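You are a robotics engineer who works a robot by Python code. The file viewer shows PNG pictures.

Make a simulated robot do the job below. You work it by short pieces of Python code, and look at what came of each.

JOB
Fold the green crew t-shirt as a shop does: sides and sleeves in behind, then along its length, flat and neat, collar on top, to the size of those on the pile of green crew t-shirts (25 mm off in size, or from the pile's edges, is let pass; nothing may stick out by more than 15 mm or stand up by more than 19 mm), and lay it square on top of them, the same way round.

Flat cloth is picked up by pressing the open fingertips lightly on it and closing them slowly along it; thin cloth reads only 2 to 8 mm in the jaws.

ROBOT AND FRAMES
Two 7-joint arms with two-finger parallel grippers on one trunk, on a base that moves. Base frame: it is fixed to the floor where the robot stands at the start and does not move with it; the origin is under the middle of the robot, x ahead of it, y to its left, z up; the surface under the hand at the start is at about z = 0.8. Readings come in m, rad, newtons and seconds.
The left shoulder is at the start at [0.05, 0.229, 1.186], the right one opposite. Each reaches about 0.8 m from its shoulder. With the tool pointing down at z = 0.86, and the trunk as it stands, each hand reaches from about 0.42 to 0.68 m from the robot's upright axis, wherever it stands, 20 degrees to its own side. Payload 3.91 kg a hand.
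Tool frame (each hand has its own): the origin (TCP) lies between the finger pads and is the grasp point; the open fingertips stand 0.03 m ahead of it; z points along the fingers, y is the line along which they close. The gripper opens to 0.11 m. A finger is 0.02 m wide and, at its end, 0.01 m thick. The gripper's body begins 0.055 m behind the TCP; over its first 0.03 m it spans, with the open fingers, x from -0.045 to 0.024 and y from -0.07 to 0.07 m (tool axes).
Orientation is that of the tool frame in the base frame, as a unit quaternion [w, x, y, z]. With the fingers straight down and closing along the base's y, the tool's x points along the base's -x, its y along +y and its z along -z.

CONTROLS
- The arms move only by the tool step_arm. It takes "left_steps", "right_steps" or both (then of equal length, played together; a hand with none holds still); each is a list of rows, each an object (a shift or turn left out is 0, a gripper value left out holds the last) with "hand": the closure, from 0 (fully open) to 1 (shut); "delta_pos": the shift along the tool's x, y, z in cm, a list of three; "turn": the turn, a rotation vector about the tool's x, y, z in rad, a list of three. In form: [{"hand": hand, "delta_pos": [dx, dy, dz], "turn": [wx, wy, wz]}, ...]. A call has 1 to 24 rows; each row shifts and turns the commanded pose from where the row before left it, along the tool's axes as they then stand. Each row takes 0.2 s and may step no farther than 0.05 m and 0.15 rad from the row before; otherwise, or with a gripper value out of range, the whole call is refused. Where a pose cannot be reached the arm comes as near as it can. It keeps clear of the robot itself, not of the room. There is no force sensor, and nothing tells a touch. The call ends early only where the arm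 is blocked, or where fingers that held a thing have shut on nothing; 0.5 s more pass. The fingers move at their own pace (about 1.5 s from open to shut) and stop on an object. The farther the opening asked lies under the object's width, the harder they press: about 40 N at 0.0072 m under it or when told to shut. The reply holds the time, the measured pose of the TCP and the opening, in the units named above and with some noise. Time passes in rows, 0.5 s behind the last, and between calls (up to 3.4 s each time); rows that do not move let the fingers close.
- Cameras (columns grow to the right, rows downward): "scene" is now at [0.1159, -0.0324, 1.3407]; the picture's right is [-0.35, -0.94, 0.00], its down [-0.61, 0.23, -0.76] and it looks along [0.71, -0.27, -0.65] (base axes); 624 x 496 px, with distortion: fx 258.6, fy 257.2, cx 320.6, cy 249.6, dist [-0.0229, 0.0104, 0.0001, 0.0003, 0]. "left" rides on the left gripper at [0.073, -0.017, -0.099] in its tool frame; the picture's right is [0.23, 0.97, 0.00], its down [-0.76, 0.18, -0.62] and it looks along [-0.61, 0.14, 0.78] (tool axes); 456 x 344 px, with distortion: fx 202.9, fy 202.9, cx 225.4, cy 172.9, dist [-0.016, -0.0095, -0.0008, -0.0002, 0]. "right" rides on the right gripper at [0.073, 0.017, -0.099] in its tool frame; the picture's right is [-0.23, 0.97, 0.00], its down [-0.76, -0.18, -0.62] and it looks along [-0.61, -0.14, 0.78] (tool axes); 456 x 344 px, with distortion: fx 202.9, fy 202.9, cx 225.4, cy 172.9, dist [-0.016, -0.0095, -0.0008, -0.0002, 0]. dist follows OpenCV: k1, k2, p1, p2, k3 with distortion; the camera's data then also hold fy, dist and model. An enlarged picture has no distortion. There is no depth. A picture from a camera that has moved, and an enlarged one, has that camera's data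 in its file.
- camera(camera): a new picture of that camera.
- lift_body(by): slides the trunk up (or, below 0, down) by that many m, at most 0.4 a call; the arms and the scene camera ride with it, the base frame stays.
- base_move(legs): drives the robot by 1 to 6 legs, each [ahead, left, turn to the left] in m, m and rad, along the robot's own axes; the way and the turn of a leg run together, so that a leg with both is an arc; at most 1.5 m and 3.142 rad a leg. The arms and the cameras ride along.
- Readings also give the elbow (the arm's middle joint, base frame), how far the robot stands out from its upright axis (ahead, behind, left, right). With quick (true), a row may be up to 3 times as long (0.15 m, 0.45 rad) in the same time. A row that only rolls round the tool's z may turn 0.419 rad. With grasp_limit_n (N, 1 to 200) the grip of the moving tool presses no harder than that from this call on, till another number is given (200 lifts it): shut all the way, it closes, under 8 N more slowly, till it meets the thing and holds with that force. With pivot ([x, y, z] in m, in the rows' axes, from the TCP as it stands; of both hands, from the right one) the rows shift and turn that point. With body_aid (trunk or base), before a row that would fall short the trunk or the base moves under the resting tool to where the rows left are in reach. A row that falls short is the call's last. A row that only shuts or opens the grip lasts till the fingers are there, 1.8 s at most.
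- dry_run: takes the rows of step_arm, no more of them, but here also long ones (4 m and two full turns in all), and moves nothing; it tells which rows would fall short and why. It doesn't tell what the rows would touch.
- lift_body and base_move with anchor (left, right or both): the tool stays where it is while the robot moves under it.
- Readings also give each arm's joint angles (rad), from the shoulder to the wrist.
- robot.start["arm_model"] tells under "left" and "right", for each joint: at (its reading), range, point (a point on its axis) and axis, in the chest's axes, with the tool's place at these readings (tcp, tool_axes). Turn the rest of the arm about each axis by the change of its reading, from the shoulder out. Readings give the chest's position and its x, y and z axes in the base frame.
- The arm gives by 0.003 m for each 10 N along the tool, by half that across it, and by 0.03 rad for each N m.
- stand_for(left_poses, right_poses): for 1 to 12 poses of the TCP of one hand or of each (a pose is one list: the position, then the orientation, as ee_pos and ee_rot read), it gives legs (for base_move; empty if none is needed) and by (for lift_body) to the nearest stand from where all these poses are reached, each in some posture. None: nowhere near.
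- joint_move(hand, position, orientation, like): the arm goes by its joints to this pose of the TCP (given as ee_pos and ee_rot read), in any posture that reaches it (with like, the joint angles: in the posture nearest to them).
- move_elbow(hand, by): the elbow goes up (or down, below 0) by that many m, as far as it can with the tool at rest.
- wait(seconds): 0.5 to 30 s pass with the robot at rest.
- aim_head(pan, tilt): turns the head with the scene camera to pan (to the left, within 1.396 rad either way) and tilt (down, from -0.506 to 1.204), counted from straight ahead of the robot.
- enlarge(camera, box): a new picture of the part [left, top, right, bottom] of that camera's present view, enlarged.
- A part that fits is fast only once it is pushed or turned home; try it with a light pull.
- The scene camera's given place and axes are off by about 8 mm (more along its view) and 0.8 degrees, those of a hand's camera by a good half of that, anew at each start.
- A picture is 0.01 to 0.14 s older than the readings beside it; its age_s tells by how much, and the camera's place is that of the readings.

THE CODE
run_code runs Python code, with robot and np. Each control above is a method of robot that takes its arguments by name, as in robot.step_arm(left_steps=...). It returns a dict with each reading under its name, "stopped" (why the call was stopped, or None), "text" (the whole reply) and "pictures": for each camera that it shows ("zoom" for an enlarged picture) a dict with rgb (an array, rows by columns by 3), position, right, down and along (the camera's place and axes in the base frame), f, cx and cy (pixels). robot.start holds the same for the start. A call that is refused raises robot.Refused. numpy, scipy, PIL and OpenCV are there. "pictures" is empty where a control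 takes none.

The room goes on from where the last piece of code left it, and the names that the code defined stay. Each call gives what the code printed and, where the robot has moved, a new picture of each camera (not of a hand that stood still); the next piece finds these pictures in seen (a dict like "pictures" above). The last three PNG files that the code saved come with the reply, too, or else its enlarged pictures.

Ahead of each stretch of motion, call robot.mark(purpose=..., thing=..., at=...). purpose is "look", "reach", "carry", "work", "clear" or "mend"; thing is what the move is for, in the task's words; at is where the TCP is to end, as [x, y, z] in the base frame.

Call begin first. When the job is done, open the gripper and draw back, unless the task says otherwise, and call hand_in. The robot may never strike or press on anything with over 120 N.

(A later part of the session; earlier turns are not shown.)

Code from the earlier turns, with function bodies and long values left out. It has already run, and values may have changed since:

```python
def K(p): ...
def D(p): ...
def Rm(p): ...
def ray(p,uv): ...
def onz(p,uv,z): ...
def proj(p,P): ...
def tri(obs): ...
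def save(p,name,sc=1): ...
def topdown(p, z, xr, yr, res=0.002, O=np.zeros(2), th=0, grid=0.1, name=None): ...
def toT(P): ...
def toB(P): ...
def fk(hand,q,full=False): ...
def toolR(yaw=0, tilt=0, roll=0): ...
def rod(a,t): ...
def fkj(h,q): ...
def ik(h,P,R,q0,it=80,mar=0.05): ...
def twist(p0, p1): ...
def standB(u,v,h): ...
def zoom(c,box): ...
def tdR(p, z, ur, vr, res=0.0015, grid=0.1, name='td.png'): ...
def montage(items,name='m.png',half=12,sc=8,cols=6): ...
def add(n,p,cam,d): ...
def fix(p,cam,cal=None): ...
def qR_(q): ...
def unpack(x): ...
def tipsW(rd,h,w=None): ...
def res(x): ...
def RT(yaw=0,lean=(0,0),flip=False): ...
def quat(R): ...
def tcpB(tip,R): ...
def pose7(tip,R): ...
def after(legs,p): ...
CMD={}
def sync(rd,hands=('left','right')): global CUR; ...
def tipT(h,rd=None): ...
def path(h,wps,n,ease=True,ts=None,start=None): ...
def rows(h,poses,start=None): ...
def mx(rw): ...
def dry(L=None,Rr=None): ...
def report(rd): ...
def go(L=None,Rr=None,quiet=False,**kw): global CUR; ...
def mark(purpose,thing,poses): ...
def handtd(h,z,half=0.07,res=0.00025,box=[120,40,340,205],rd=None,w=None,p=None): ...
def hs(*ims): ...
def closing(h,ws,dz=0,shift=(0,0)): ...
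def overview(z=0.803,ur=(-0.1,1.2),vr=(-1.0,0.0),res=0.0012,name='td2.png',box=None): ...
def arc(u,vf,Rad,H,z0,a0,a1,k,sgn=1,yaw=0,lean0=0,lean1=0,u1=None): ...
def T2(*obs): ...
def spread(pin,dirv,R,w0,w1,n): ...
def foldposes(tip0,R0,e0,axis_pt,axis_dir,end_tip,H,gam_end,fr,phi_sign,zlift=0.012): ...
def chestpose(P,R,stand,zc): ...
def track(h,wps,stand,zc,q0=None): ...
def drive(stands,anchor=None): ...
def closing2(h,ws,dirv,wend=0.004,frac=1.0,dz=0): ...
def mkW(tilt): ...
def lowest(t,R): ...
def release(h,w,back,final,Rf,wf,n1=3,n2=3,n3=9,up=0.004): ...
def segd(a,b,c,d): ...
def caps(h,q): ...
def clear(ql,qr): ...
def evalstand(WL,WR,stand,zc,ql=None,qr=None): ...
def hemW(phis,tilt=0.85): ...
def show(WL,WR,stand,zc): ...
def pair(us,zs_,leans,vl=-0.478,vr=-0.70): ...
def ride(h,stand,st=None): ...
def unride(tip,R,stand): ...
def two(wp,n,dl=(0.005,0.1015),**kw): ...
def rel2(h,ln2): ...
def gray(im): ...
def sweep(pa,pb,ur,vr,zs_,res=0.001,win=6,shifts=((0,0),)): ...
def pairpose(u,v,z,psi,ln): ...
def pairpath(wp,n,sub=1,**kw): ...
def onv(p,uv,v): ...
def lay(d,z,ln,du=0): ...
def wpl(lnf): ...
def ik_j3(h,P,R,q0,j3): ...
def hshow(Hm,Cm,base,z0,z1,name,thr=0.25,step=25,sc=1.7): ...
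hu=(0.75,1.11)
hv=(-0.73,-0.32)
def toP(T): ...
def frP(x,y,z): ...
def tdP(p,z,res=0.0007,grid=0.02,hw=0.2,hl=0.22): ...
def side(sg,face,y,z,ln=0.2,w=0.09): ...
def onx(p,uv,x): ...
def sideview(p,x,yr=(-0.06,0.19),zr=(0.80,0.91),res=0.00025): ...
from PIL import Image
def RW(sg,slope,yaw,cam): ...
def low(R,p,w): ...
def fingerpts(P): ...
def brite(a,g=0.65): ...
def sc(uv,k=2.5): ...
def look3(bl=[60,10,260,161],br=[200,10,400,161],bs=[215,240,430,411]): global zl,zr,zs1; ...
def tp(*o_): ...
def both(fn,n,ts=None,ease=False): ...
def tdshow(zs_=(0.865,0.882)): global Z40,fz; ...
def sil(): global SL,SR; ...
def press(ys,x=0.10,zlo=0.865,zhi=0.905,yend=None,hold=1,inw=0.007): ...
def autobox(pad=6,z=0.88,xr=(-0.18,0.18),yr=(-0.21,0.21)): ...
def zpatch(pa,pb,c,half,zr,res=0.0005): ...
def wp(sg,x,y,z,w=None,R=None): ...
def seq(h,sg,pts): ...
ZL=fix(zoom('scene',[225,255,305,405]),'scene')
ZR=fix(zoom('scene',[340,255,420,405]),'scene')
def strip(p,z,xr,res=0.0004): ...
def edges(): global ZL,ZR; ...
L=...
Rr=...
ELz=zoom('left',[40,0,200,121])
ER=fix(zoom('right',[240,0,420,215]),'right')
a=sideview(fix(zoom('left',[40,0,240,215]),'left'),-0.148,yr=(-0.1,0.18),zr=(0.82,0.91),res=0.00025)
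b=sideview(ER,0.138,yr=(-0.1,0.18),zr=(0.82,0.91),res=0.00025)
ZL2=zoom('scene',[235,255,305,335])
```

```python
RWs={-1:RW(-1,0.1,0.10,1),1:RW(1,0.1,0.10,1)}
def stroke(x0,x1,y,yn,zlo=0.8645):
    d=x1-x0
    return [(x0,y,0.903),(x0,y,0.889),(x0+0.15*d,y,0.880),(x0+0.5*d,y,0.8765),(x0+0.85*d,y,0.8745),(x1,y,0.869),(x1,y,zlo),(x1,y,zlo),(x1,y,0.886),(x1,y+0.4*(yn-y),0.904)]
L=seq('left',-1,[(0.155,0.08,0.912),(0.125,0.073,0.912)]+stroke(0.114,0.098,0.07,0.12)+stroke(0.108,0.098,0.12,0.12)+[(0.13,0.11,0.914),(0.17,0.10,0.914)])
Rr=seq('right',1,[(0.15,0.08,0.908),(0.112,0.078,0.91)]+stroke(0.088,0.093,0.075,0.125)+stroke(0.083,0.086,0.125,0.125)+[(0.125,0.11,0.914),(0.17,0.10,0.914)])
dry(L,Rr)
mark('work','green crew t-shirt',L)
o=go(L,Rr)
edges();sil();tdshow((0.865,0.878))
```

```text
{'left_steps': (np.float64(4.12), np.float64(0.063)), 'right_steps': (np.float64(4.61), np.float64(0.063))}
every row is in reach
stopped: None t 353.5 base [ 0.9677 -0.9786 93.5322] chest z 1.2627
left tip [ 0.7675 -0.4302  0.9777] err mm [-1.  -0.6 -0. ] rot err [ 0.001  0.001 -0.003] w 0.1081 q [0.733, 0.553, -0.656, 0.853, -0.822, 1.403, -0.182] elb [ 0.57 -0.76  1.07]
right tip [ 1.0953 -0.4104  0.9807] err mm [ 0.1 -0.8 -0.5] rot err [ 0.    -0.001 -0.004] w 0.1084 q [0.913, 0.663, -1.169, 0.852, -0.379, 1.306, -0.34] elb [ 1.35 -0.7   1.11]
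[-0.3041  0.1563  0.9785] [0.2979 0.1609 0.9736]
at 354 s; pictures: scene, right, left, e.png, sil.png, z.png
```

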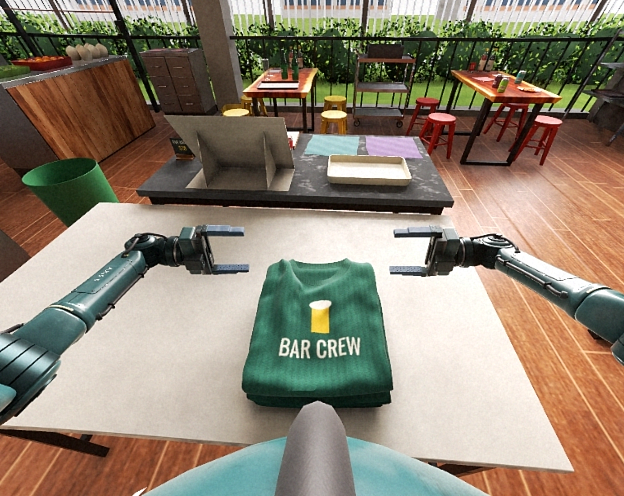

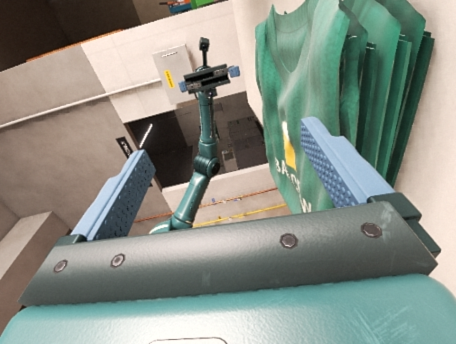

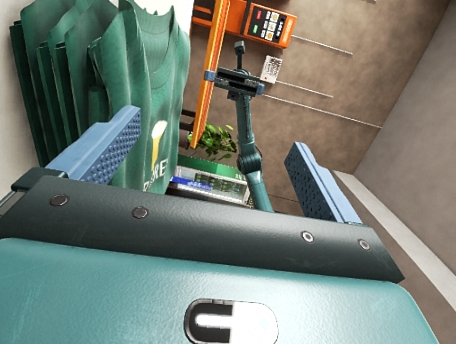

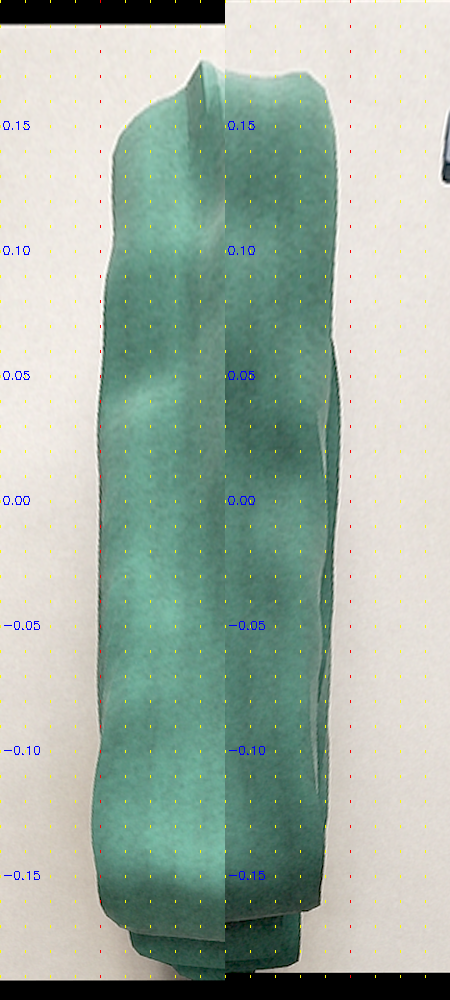

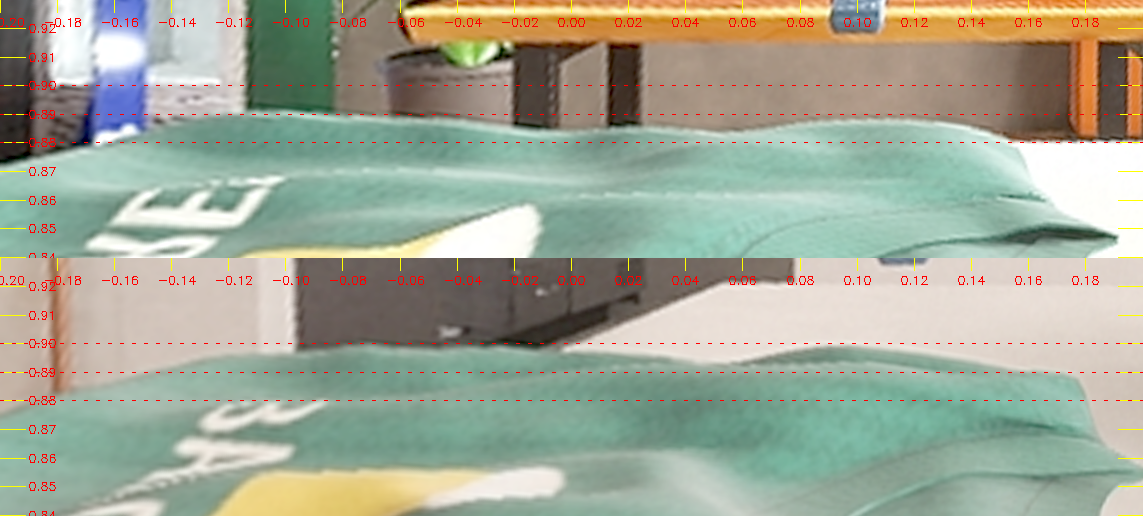

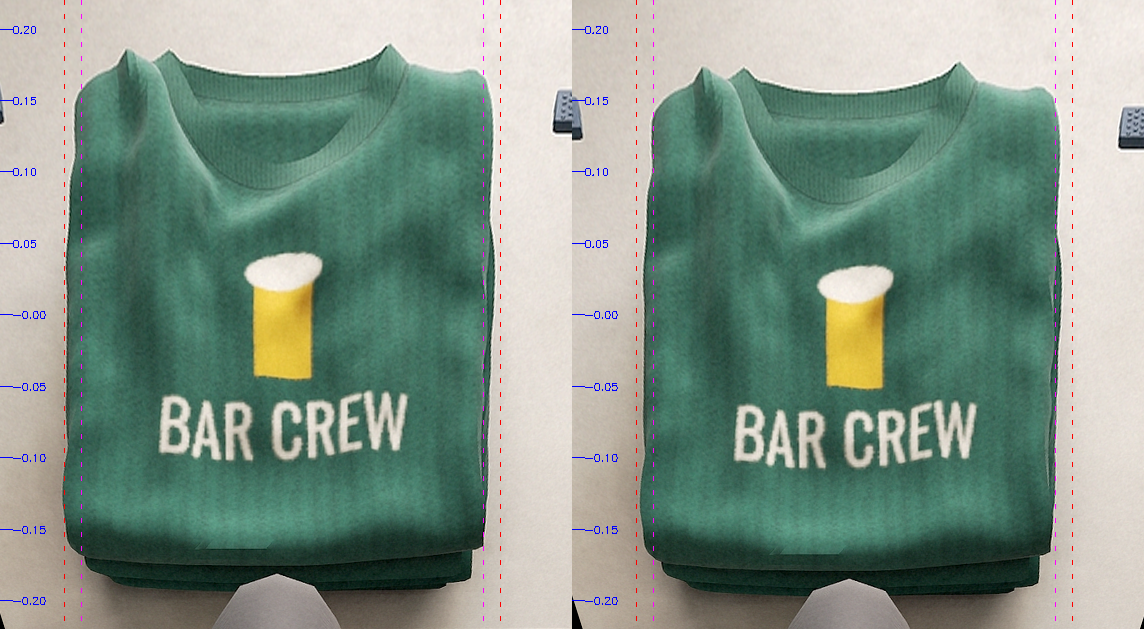

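```python
ELz=zoom('left',[60,0,220,121]);ERz=zoom('right',[240,0,400,121])
Image.fromarray(hs(brite(ELz['rgb'],0.7),brite(ERz['rgb'],0.7))).resize((1596,602),Image.LANCZOS).save('l.png')
ZL2=zoom('scene',[250,250,390,320]);Image.fromarray(brite(ZL2['rgb'],0.7)).resize((1000,796),Image.LANCZOS).save('z.png')
```

```text
at 354 s; pictures: l.png, z.png
```

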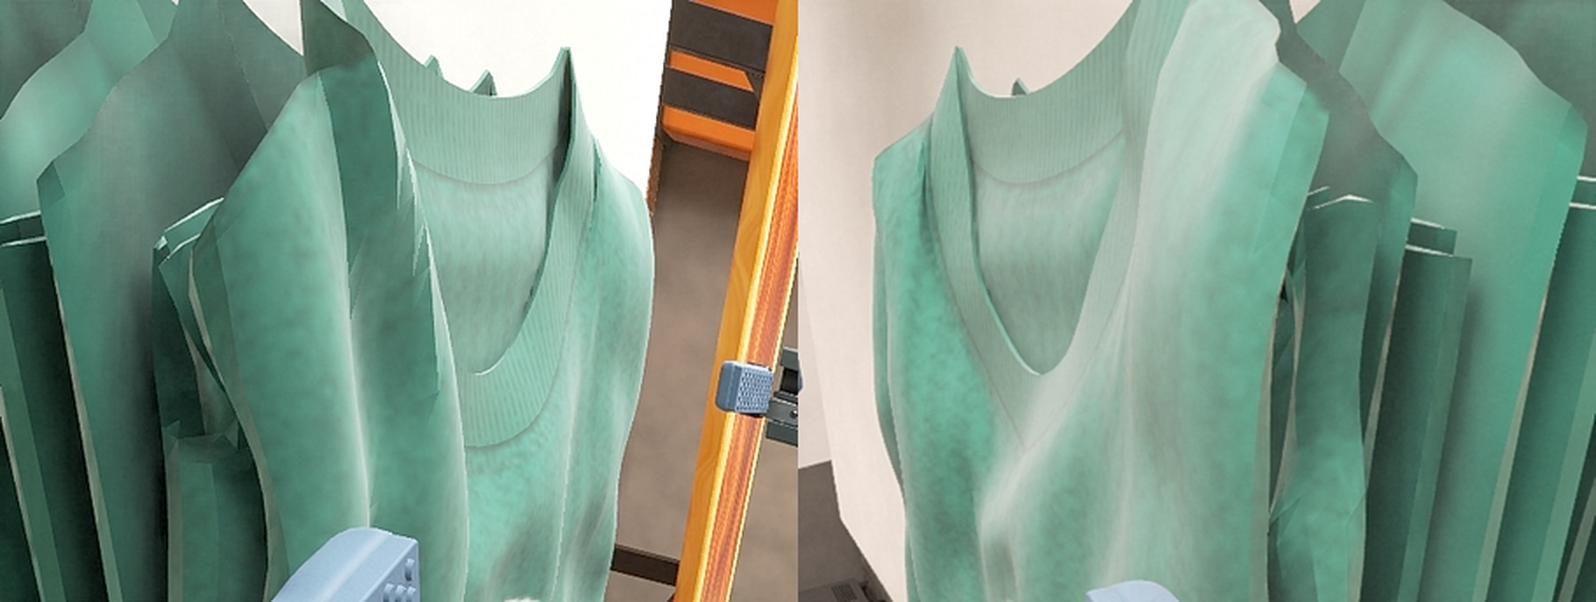

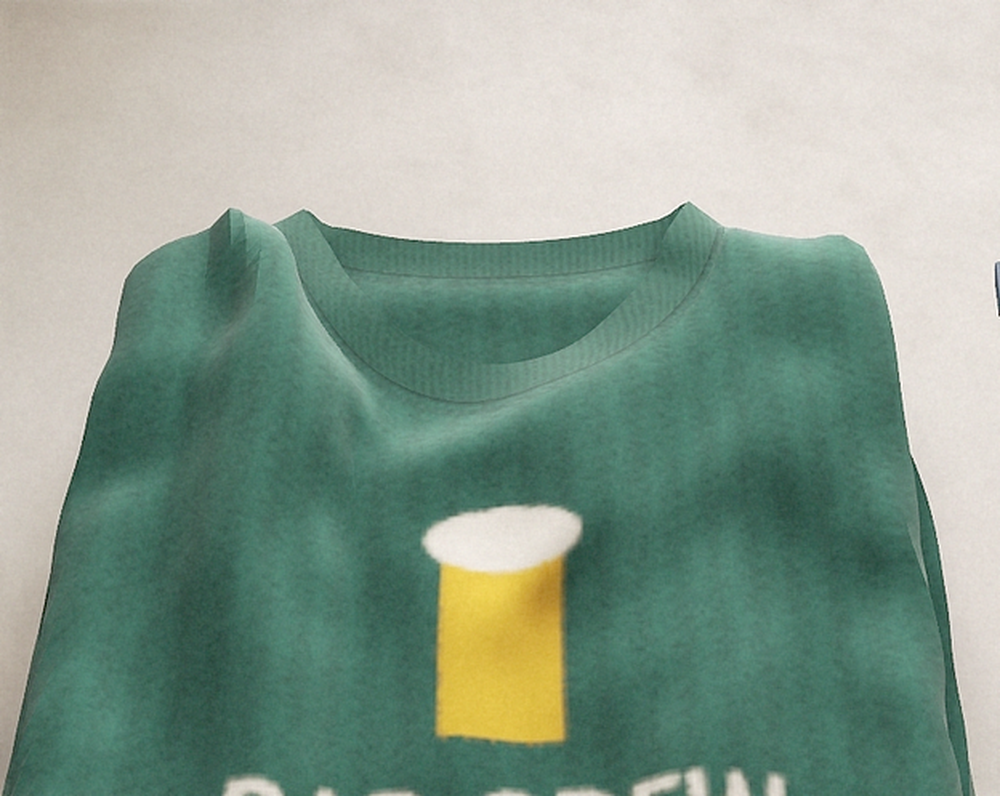

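```python
RWs={-1:RW(-1,0.12,0.10,1),1:RW(1,0.2,0.08,1)}
y=0.128
L=seq('left',-1,[(0.135,0.112,0.916),(0.098,0.124,0.916),(0.07,y,0.911),(0.066,y,0.897),(0.066,y,0.885),(0.068,y,0.877),(0.07,y,0.871),(0.07,y,0.866)]+[(0.07,y,0.865)]*9+[(0.07,y,0.884),(0.075,y,0.905),(0.105,0.122,0.916),(0.14,0.112,0.918),(0.175,0.10,0.918)])
yr=0.025
Rr=seq('right',1,[(0.172,0.08,0.908),(0.174,0.055,0.895),(0.172,0.035,0.88),(0.168,yr,0.869),(0.162,yr,0.865),(0.156,yr,0.8645),(0.151,yr,0.8645),(0.146,yr,0.8645),(0.138,yr,0.865),(0.130,yr,0.8655),(0.122,yr,0.866),(0.115,yr,0.866),(0.110,yr,0.8655),(0.110,yr,0.8635),(0.113,yr,0.869),(0.13,yr,0.870),(0.15,yr,0.871),(0.168,yr+0.005,0.875),(0.178,0.05,0.888),(0.18,0.075,0.902),(0.18,0.092,0.912),(0.18,0.10,0.916)])
dry(L,Rr)
mark('work','green crew t-shirt',L)
o=go(L,Rr)
edges();sil();tdshow((0.865,0.878))
```

```text
{'left_steps': (np.float64(3.89), np.float64(0.02)), 'right_steps': (np.float64(2.87), np.float64(0.102))}
every row is in reach
stopped: None t 358.4 base [ 0.9677 -0.9787 93.5322] chest z 1.2627
left tip [ 0.7642 -0.4307  0.983 ] err mm [-0.6 -1.   1.4] rot err [-0.002  0.001 -0.001] w 0.1081 q [0.737, 0.574, -0.668, 0.883, -0.82, 1.393, -0.162] elb [ 0.56 -0.76  1.08]
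right tip [ 1.0986 -0.41    0.9815] err mm [-0.2 -1.1 -0.7] rot err [-0.     0.002 -0.001] w 0.1084 q [0.965, 0.7, -1.222, 0.909, -0.44, 1.262, -0.281] elb [ 1.36 -0.69  1.13]
[-0.3074  0.1559  0.9861] [0.3003 0.1633 0.9869]
at 358 s; pictures: scene, right, left, e.png, sil.png, z.png
```

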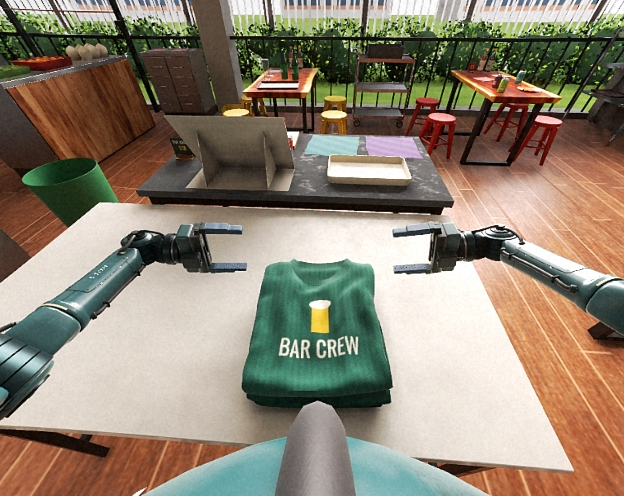

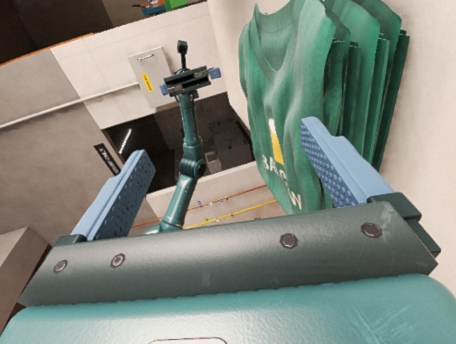

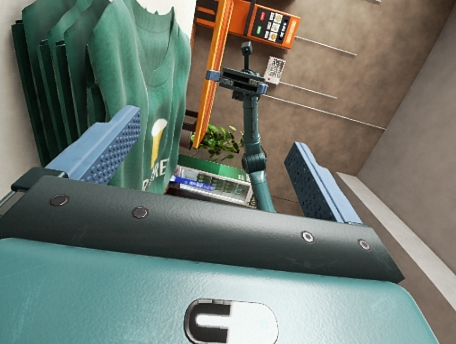

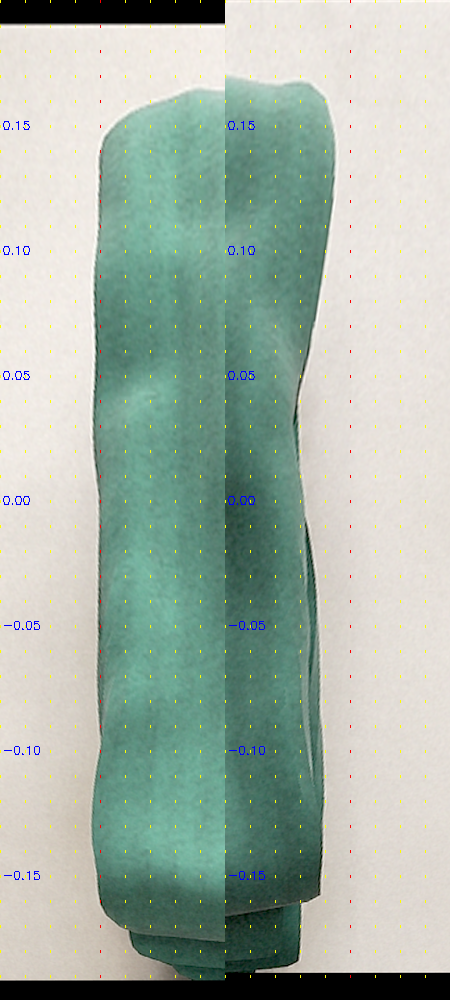

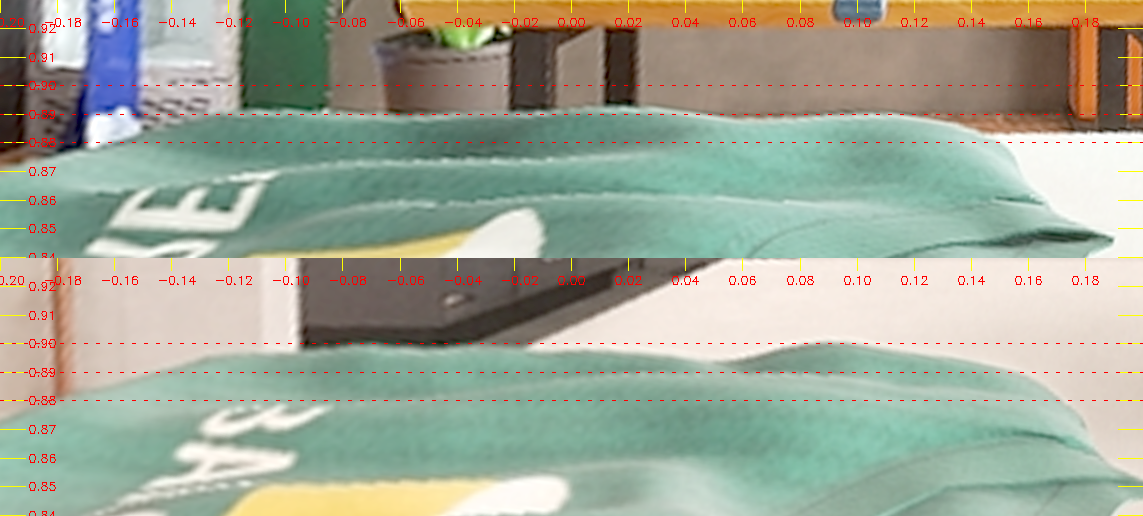

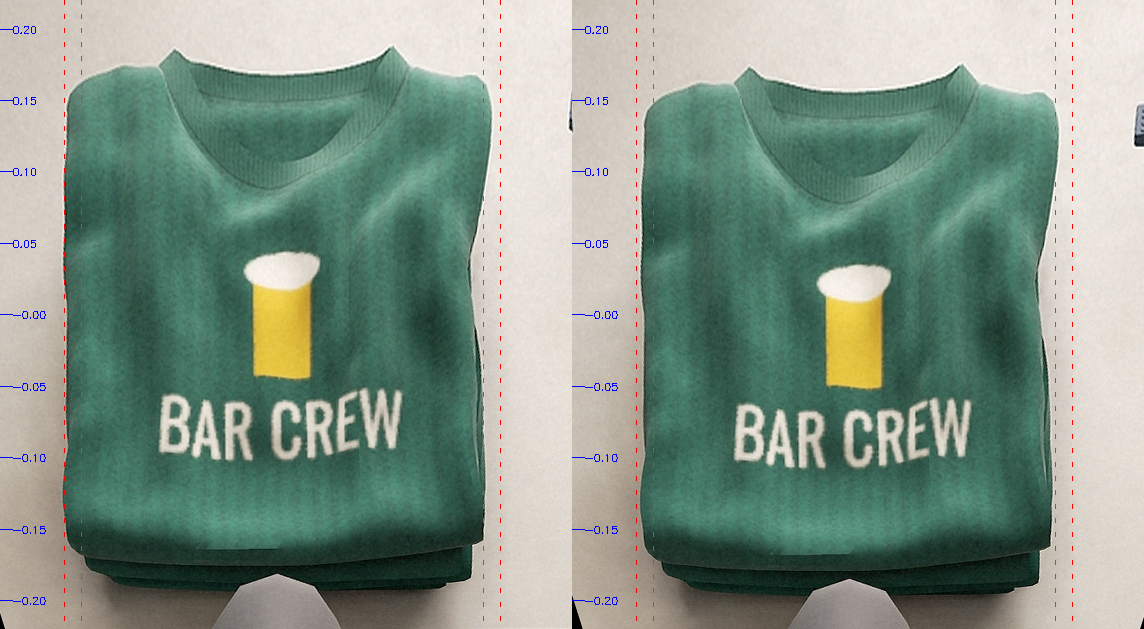

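```python
RWs={-1:RW(-1,0.1,0.10,1),1:RW(1,0.1,0.10,1)}
def st2(x0,x1,y,zlo=0.8645):
    return [(x0,y,0.903),(x0+0.2*(x1-x0),y,0.884),(x0+0.8*(x1-x0),y,0.872),(x1,y,zlo),(x1,y,zlo),(x1,y,zlo),(x1,y,0.886)]
L=seq('left',-1,[(0.145,0.096,0.916),(0.112,0.092,0.913)]+st2(0.099,0.095,0.09)+[(0.096,0.08,0.905),(0.097,0.04,0.91),(0.098,-0.005,0.91),(0.099,-0.04,0.908)]+st2(0.099,0.096,-0.055)+[(0.10,-0.055,0.906),(0.125,-0.05,0.918),(0.16,-0.04,0.925)])
Rr=seq('right',1,[(0.145,0.08,0.914),(0.105,0.056,0.912)]+st2(0.076,0.079,0.045)+[(0.079,0.04,0.903),(0.079,0.028,0.908),(0.078,0.016,0.908),(0.078,0.008,0.907)]+st2(0.078,0.081,0.003)+[(0.086,0.0,0.906),(0.118,-0.015,0.918),(0.158,-0.03,0.925)])
dry(L,Rr)
mark('work','green crew t-shirt',L)
o=go(L,Rr)
edges();sil();tdshow((0.865,0.878))
```

```text
{'left_steps': (np.float64(4.5), np.float64(0.02)), 'right_steps': (np.float64(4.67), np.float64(0.102))}
every row is in reach
stopped: None t 364.2 base [ 0.9677 -0.9786 93.5322] chest z 1.263
left tip [ 0.7873 -0.5704  0.989 ] err mm [ 0.2 -1.7  0.3] rot err [-0.003 -0.001 -0.004] w 0.1081 q [0.225, 0.88, -0.517, 1.62, -0.726, 1.098, -0.108] elb [ 0.5  -0.89  1.07]
right tip [ 1.0905 -0.5404  0.9917] err mm [-0.7 -0.3 -0.5] rot err [-0.001 -0.002 -0.003] w 0.1084 q [0.637, 1.052, -1.122, 1.583, -0.307, 0.967, -0.391] elb [ 1.44 -0.79  1.13]
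[-0.2928  0.0156  0.9892] [0.2851 0.0316 0.9844]
at 364 s; pictures: scene, right, left, e.png, sil.png, z.png
```

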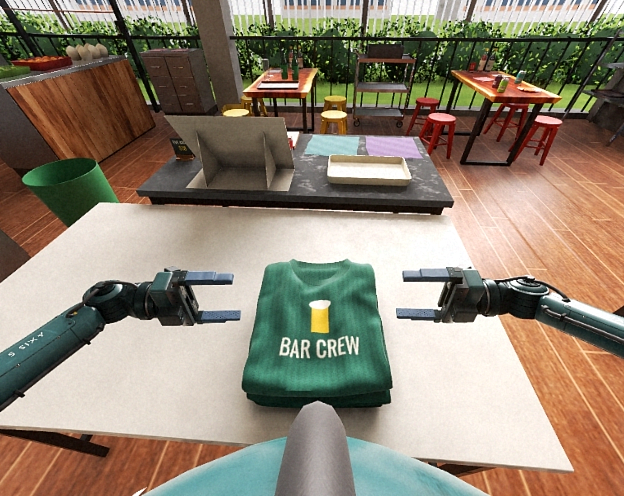

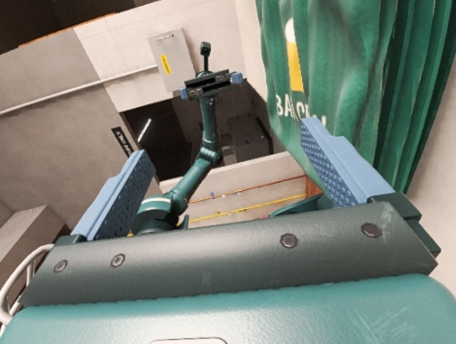

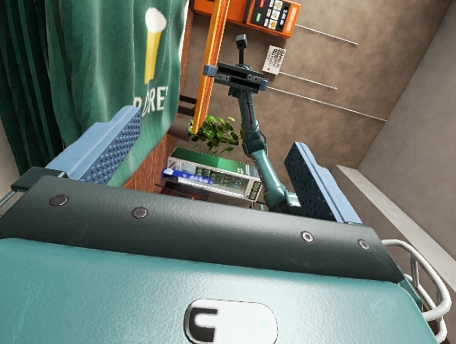

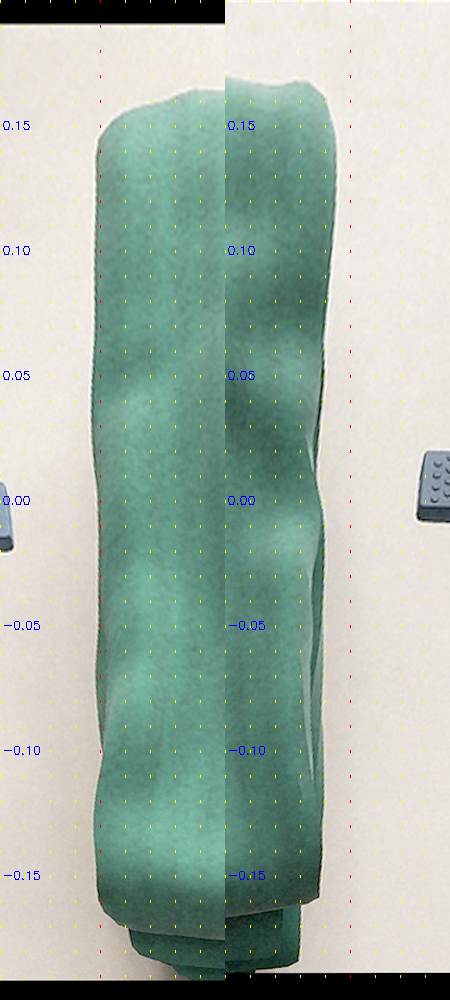

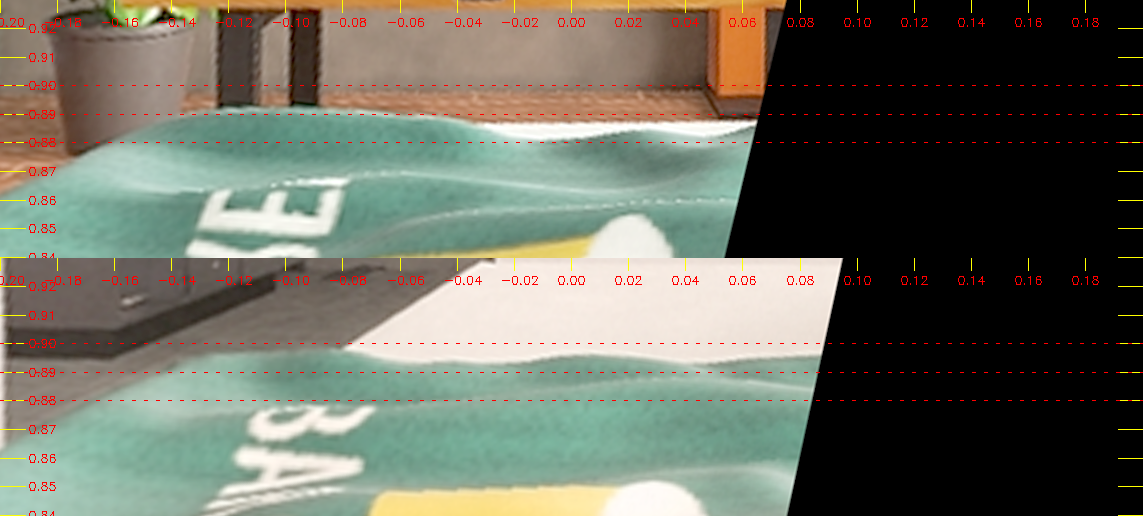

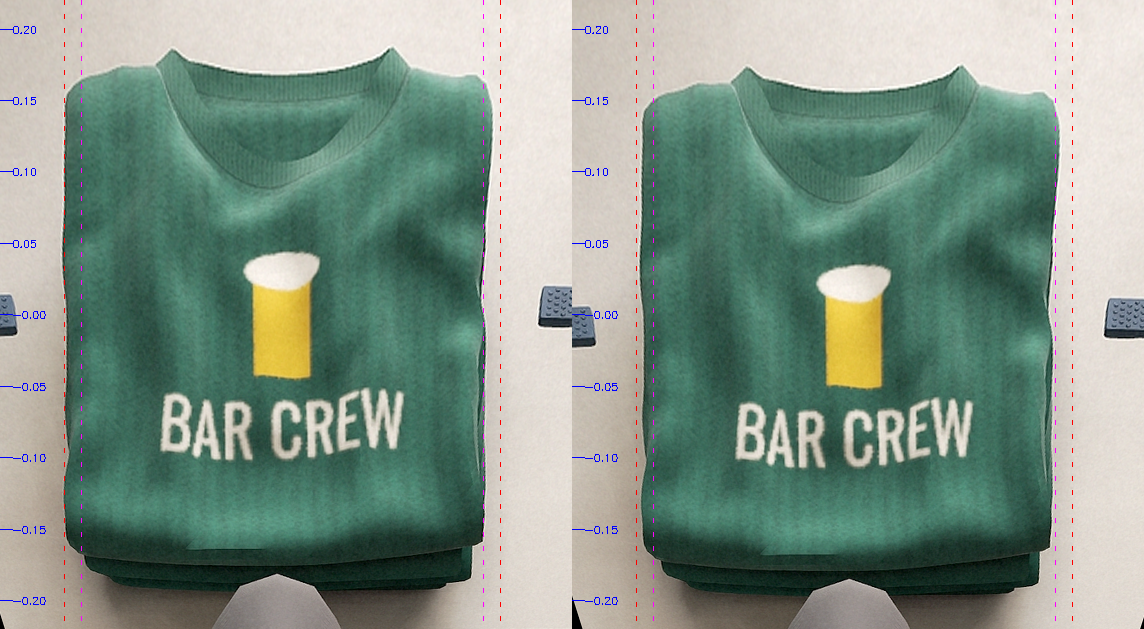

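```python
L,Rr=both(lambda sg:[wp(sg,0.25,-0.03,1.0,R=RW(sg,0.55,0.15,1))],7,ease=True)
dry(L,Rr)
mark('clear','green crew t-shirt',L)
o=go(L,Rr)
F1=zoom('scene',[225,245,420,425]);f1=fix(F1,'scene')
Image.fromarray(F1['rgb']).resize((1000,796),Image.LANCZOS).save('fin.png')
HLp=robot.camera(camera='left')['pictures']['left'];HRp=robot.camera(camera='right')['pictures']['right']
HL=fix(zoom('left',[0,0,260,215]),'left');HR=fix(zoom('right',[200,0,456,215]),'right')
zs_=np.arange(0.855,0.915,0.001)
ims=[]
for nm,Hc in (('hl.png',HL),('hr.png',HR)):
    Hm,Cm,sf,sc_=sweep(f1,Hc,hu,hv,zs_,shifts=[(a,0) for a in range(-8,9,2)],win=8)
    print(sf,sc_)
    hshow(Hm,Cm,tdR(Hc,0.882,hu,hv,res=0.001,grid=0,name=None),0.86,0.905,nm,thr=0.35)
```

```text
{'left_steps': (np.float64(1.81), np.float64(0.083)), 'right_steps': (np.float64(1.77), np.float64(0.083))}
every row is in reach
stopped: None t 366.8 base [ 0.9677 -0.9786 93.5322] chest z 1.263
left tip [ 0.7228 -0.5602  1.0544] err mm [-0.2 -2.  -0.2] rot err [-0.002 -0.    -0.005] w 0.1081 q [0.497, 1.204, -0.576, 1.833, -0.974, 1.093, 0.379] elb [ 0.44 -0.88  1.16]
right tip [ 1.1554 -0.5327  1.0543] err mm [-0.6 -1.  -0.3] rot err [ 0.003 -0.002 -0.001] w 0.1084 q [0.99, 1.319, -1.197, 1.822, -0.749, 0.953, 0.22] elb [ 1.48 -0.81  1.22]
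(0, 0) 0.2593164050765919
(8, 0) 0.2483837272037791
at 367 s; pictures: scene, right, left, fin.png, hl.png, hr.png
```

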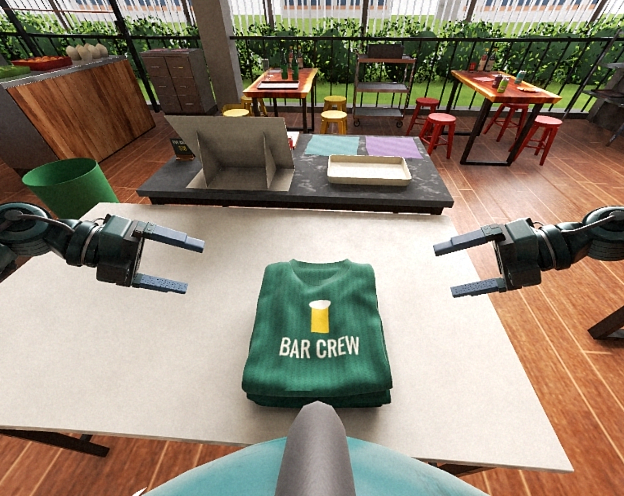

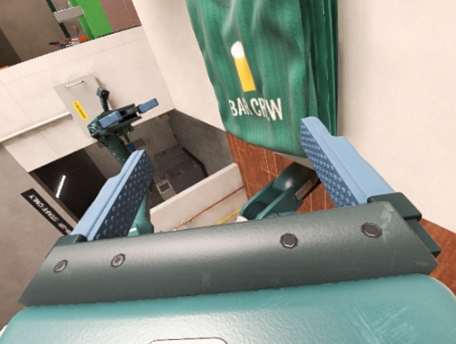

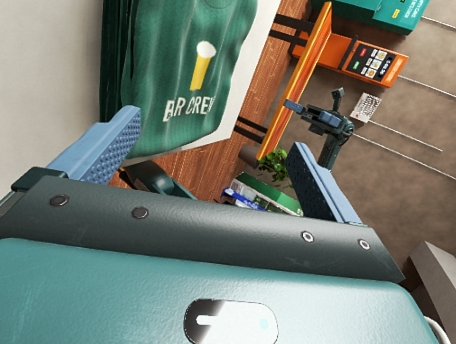

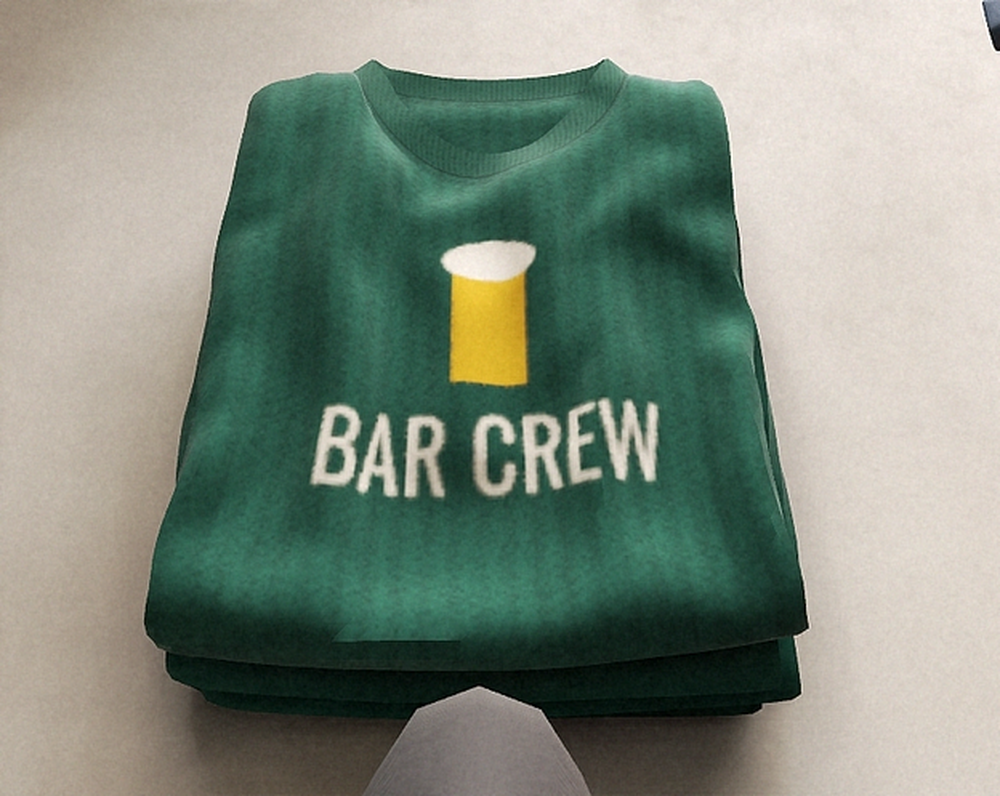

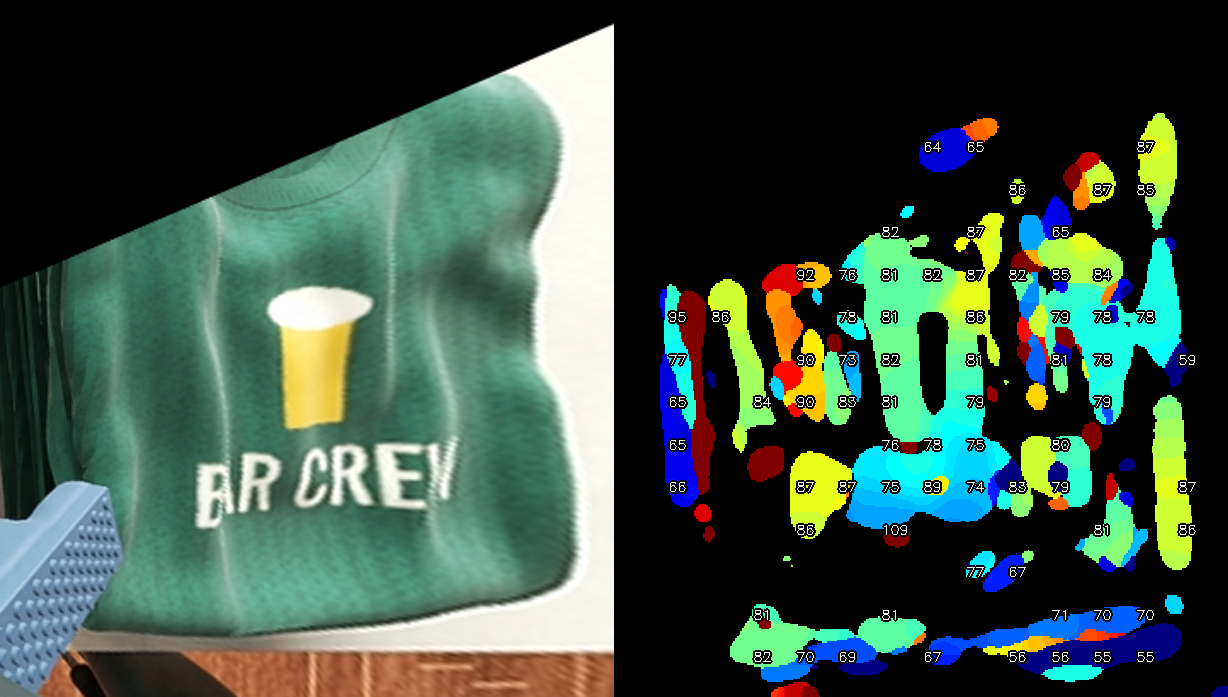

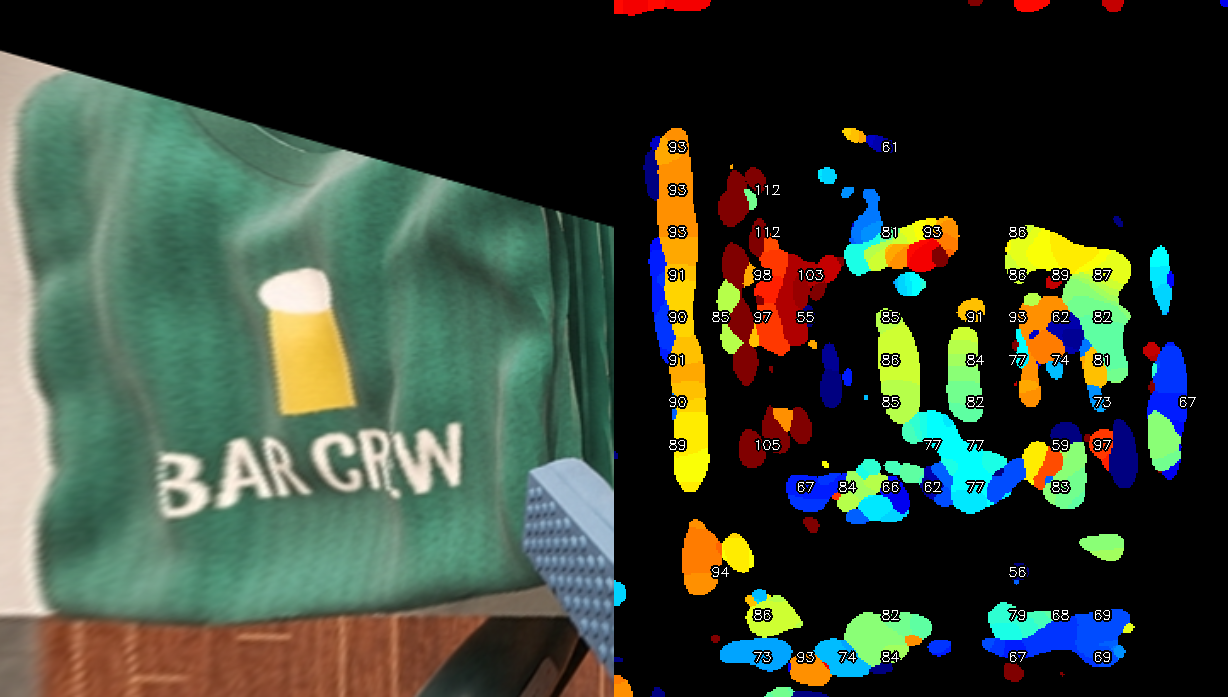

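```python
robot.mark(purpose='look',thing='green crew t-shirt',at=[float(x) for x in CMD['left'][0]])
robot.aim_head(pan=0.6,tilt=0.85);A3=zoom('scene',[315,235,525,420])
o=robot.aim_head(pan=-0.6,tilt=0.85);A4=zoom('scene',[112,232,322,417])
a3,a4=fix(A3,'scene'),fix(A4,'scene')
zs_=np.arange(0.85,0.92,0.001)
Hm,Cm,sf,sc_=sweep(a3,a4,hu,hv,zs_,shifts=[(k,0) for k in range(-2,3)],win=6);print(sf,sc_)
for nm,c,hf,zr in (('glass',frP(-0.003,0.0,0),(0.03,0.04),(0.86,0.91)),('CRE',frP(0.005,-0.08,0),(0.025,0.025),(0.86,0.92))):
    print(nm,zpatch(a3,a4,c,hf,zr),'wide',zpatch(f1,HL,c,hf,zr))
hshow(Hm,Cm,tdR(a3,0.889,hu,hv,res=0.001,grid=0,name=None),0.865,0.91,'h.png')
```

```text
(0, 0) 0.5375157056493418
glass (0.944, 0.892, 0) wide (0.63, 0.881, -1)
CRE (0.982, 0.8845, 0) wide (0.502, 0.8745, 2)
at 370 s; pictures: scene, h.png
```

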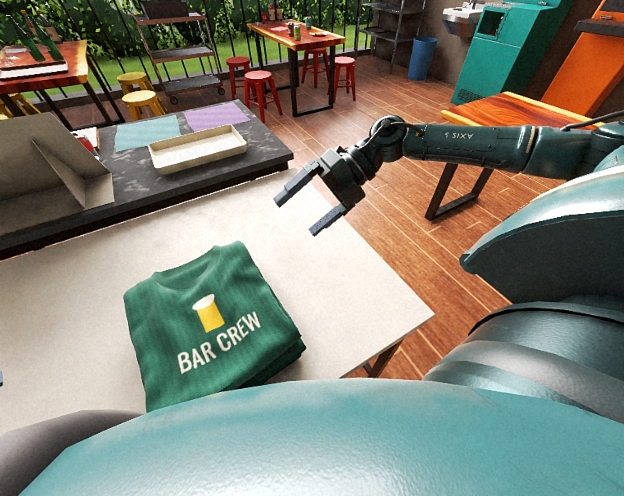

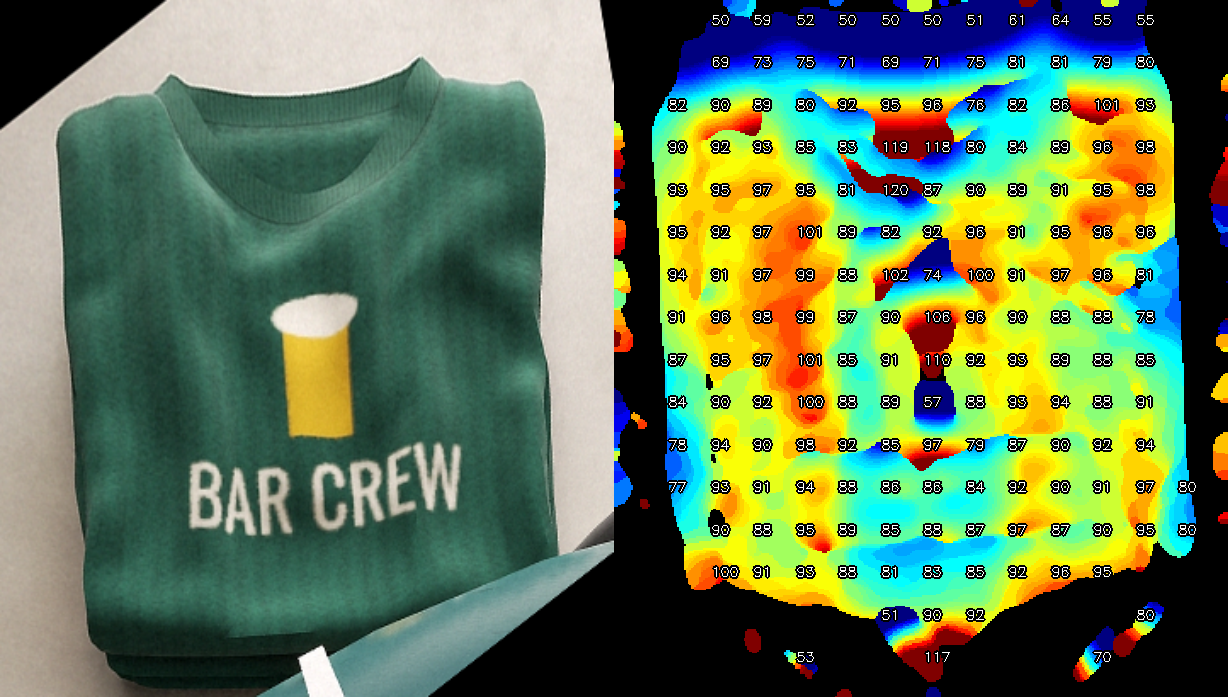

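Request:
hand_in()

```text
Handed in.
```

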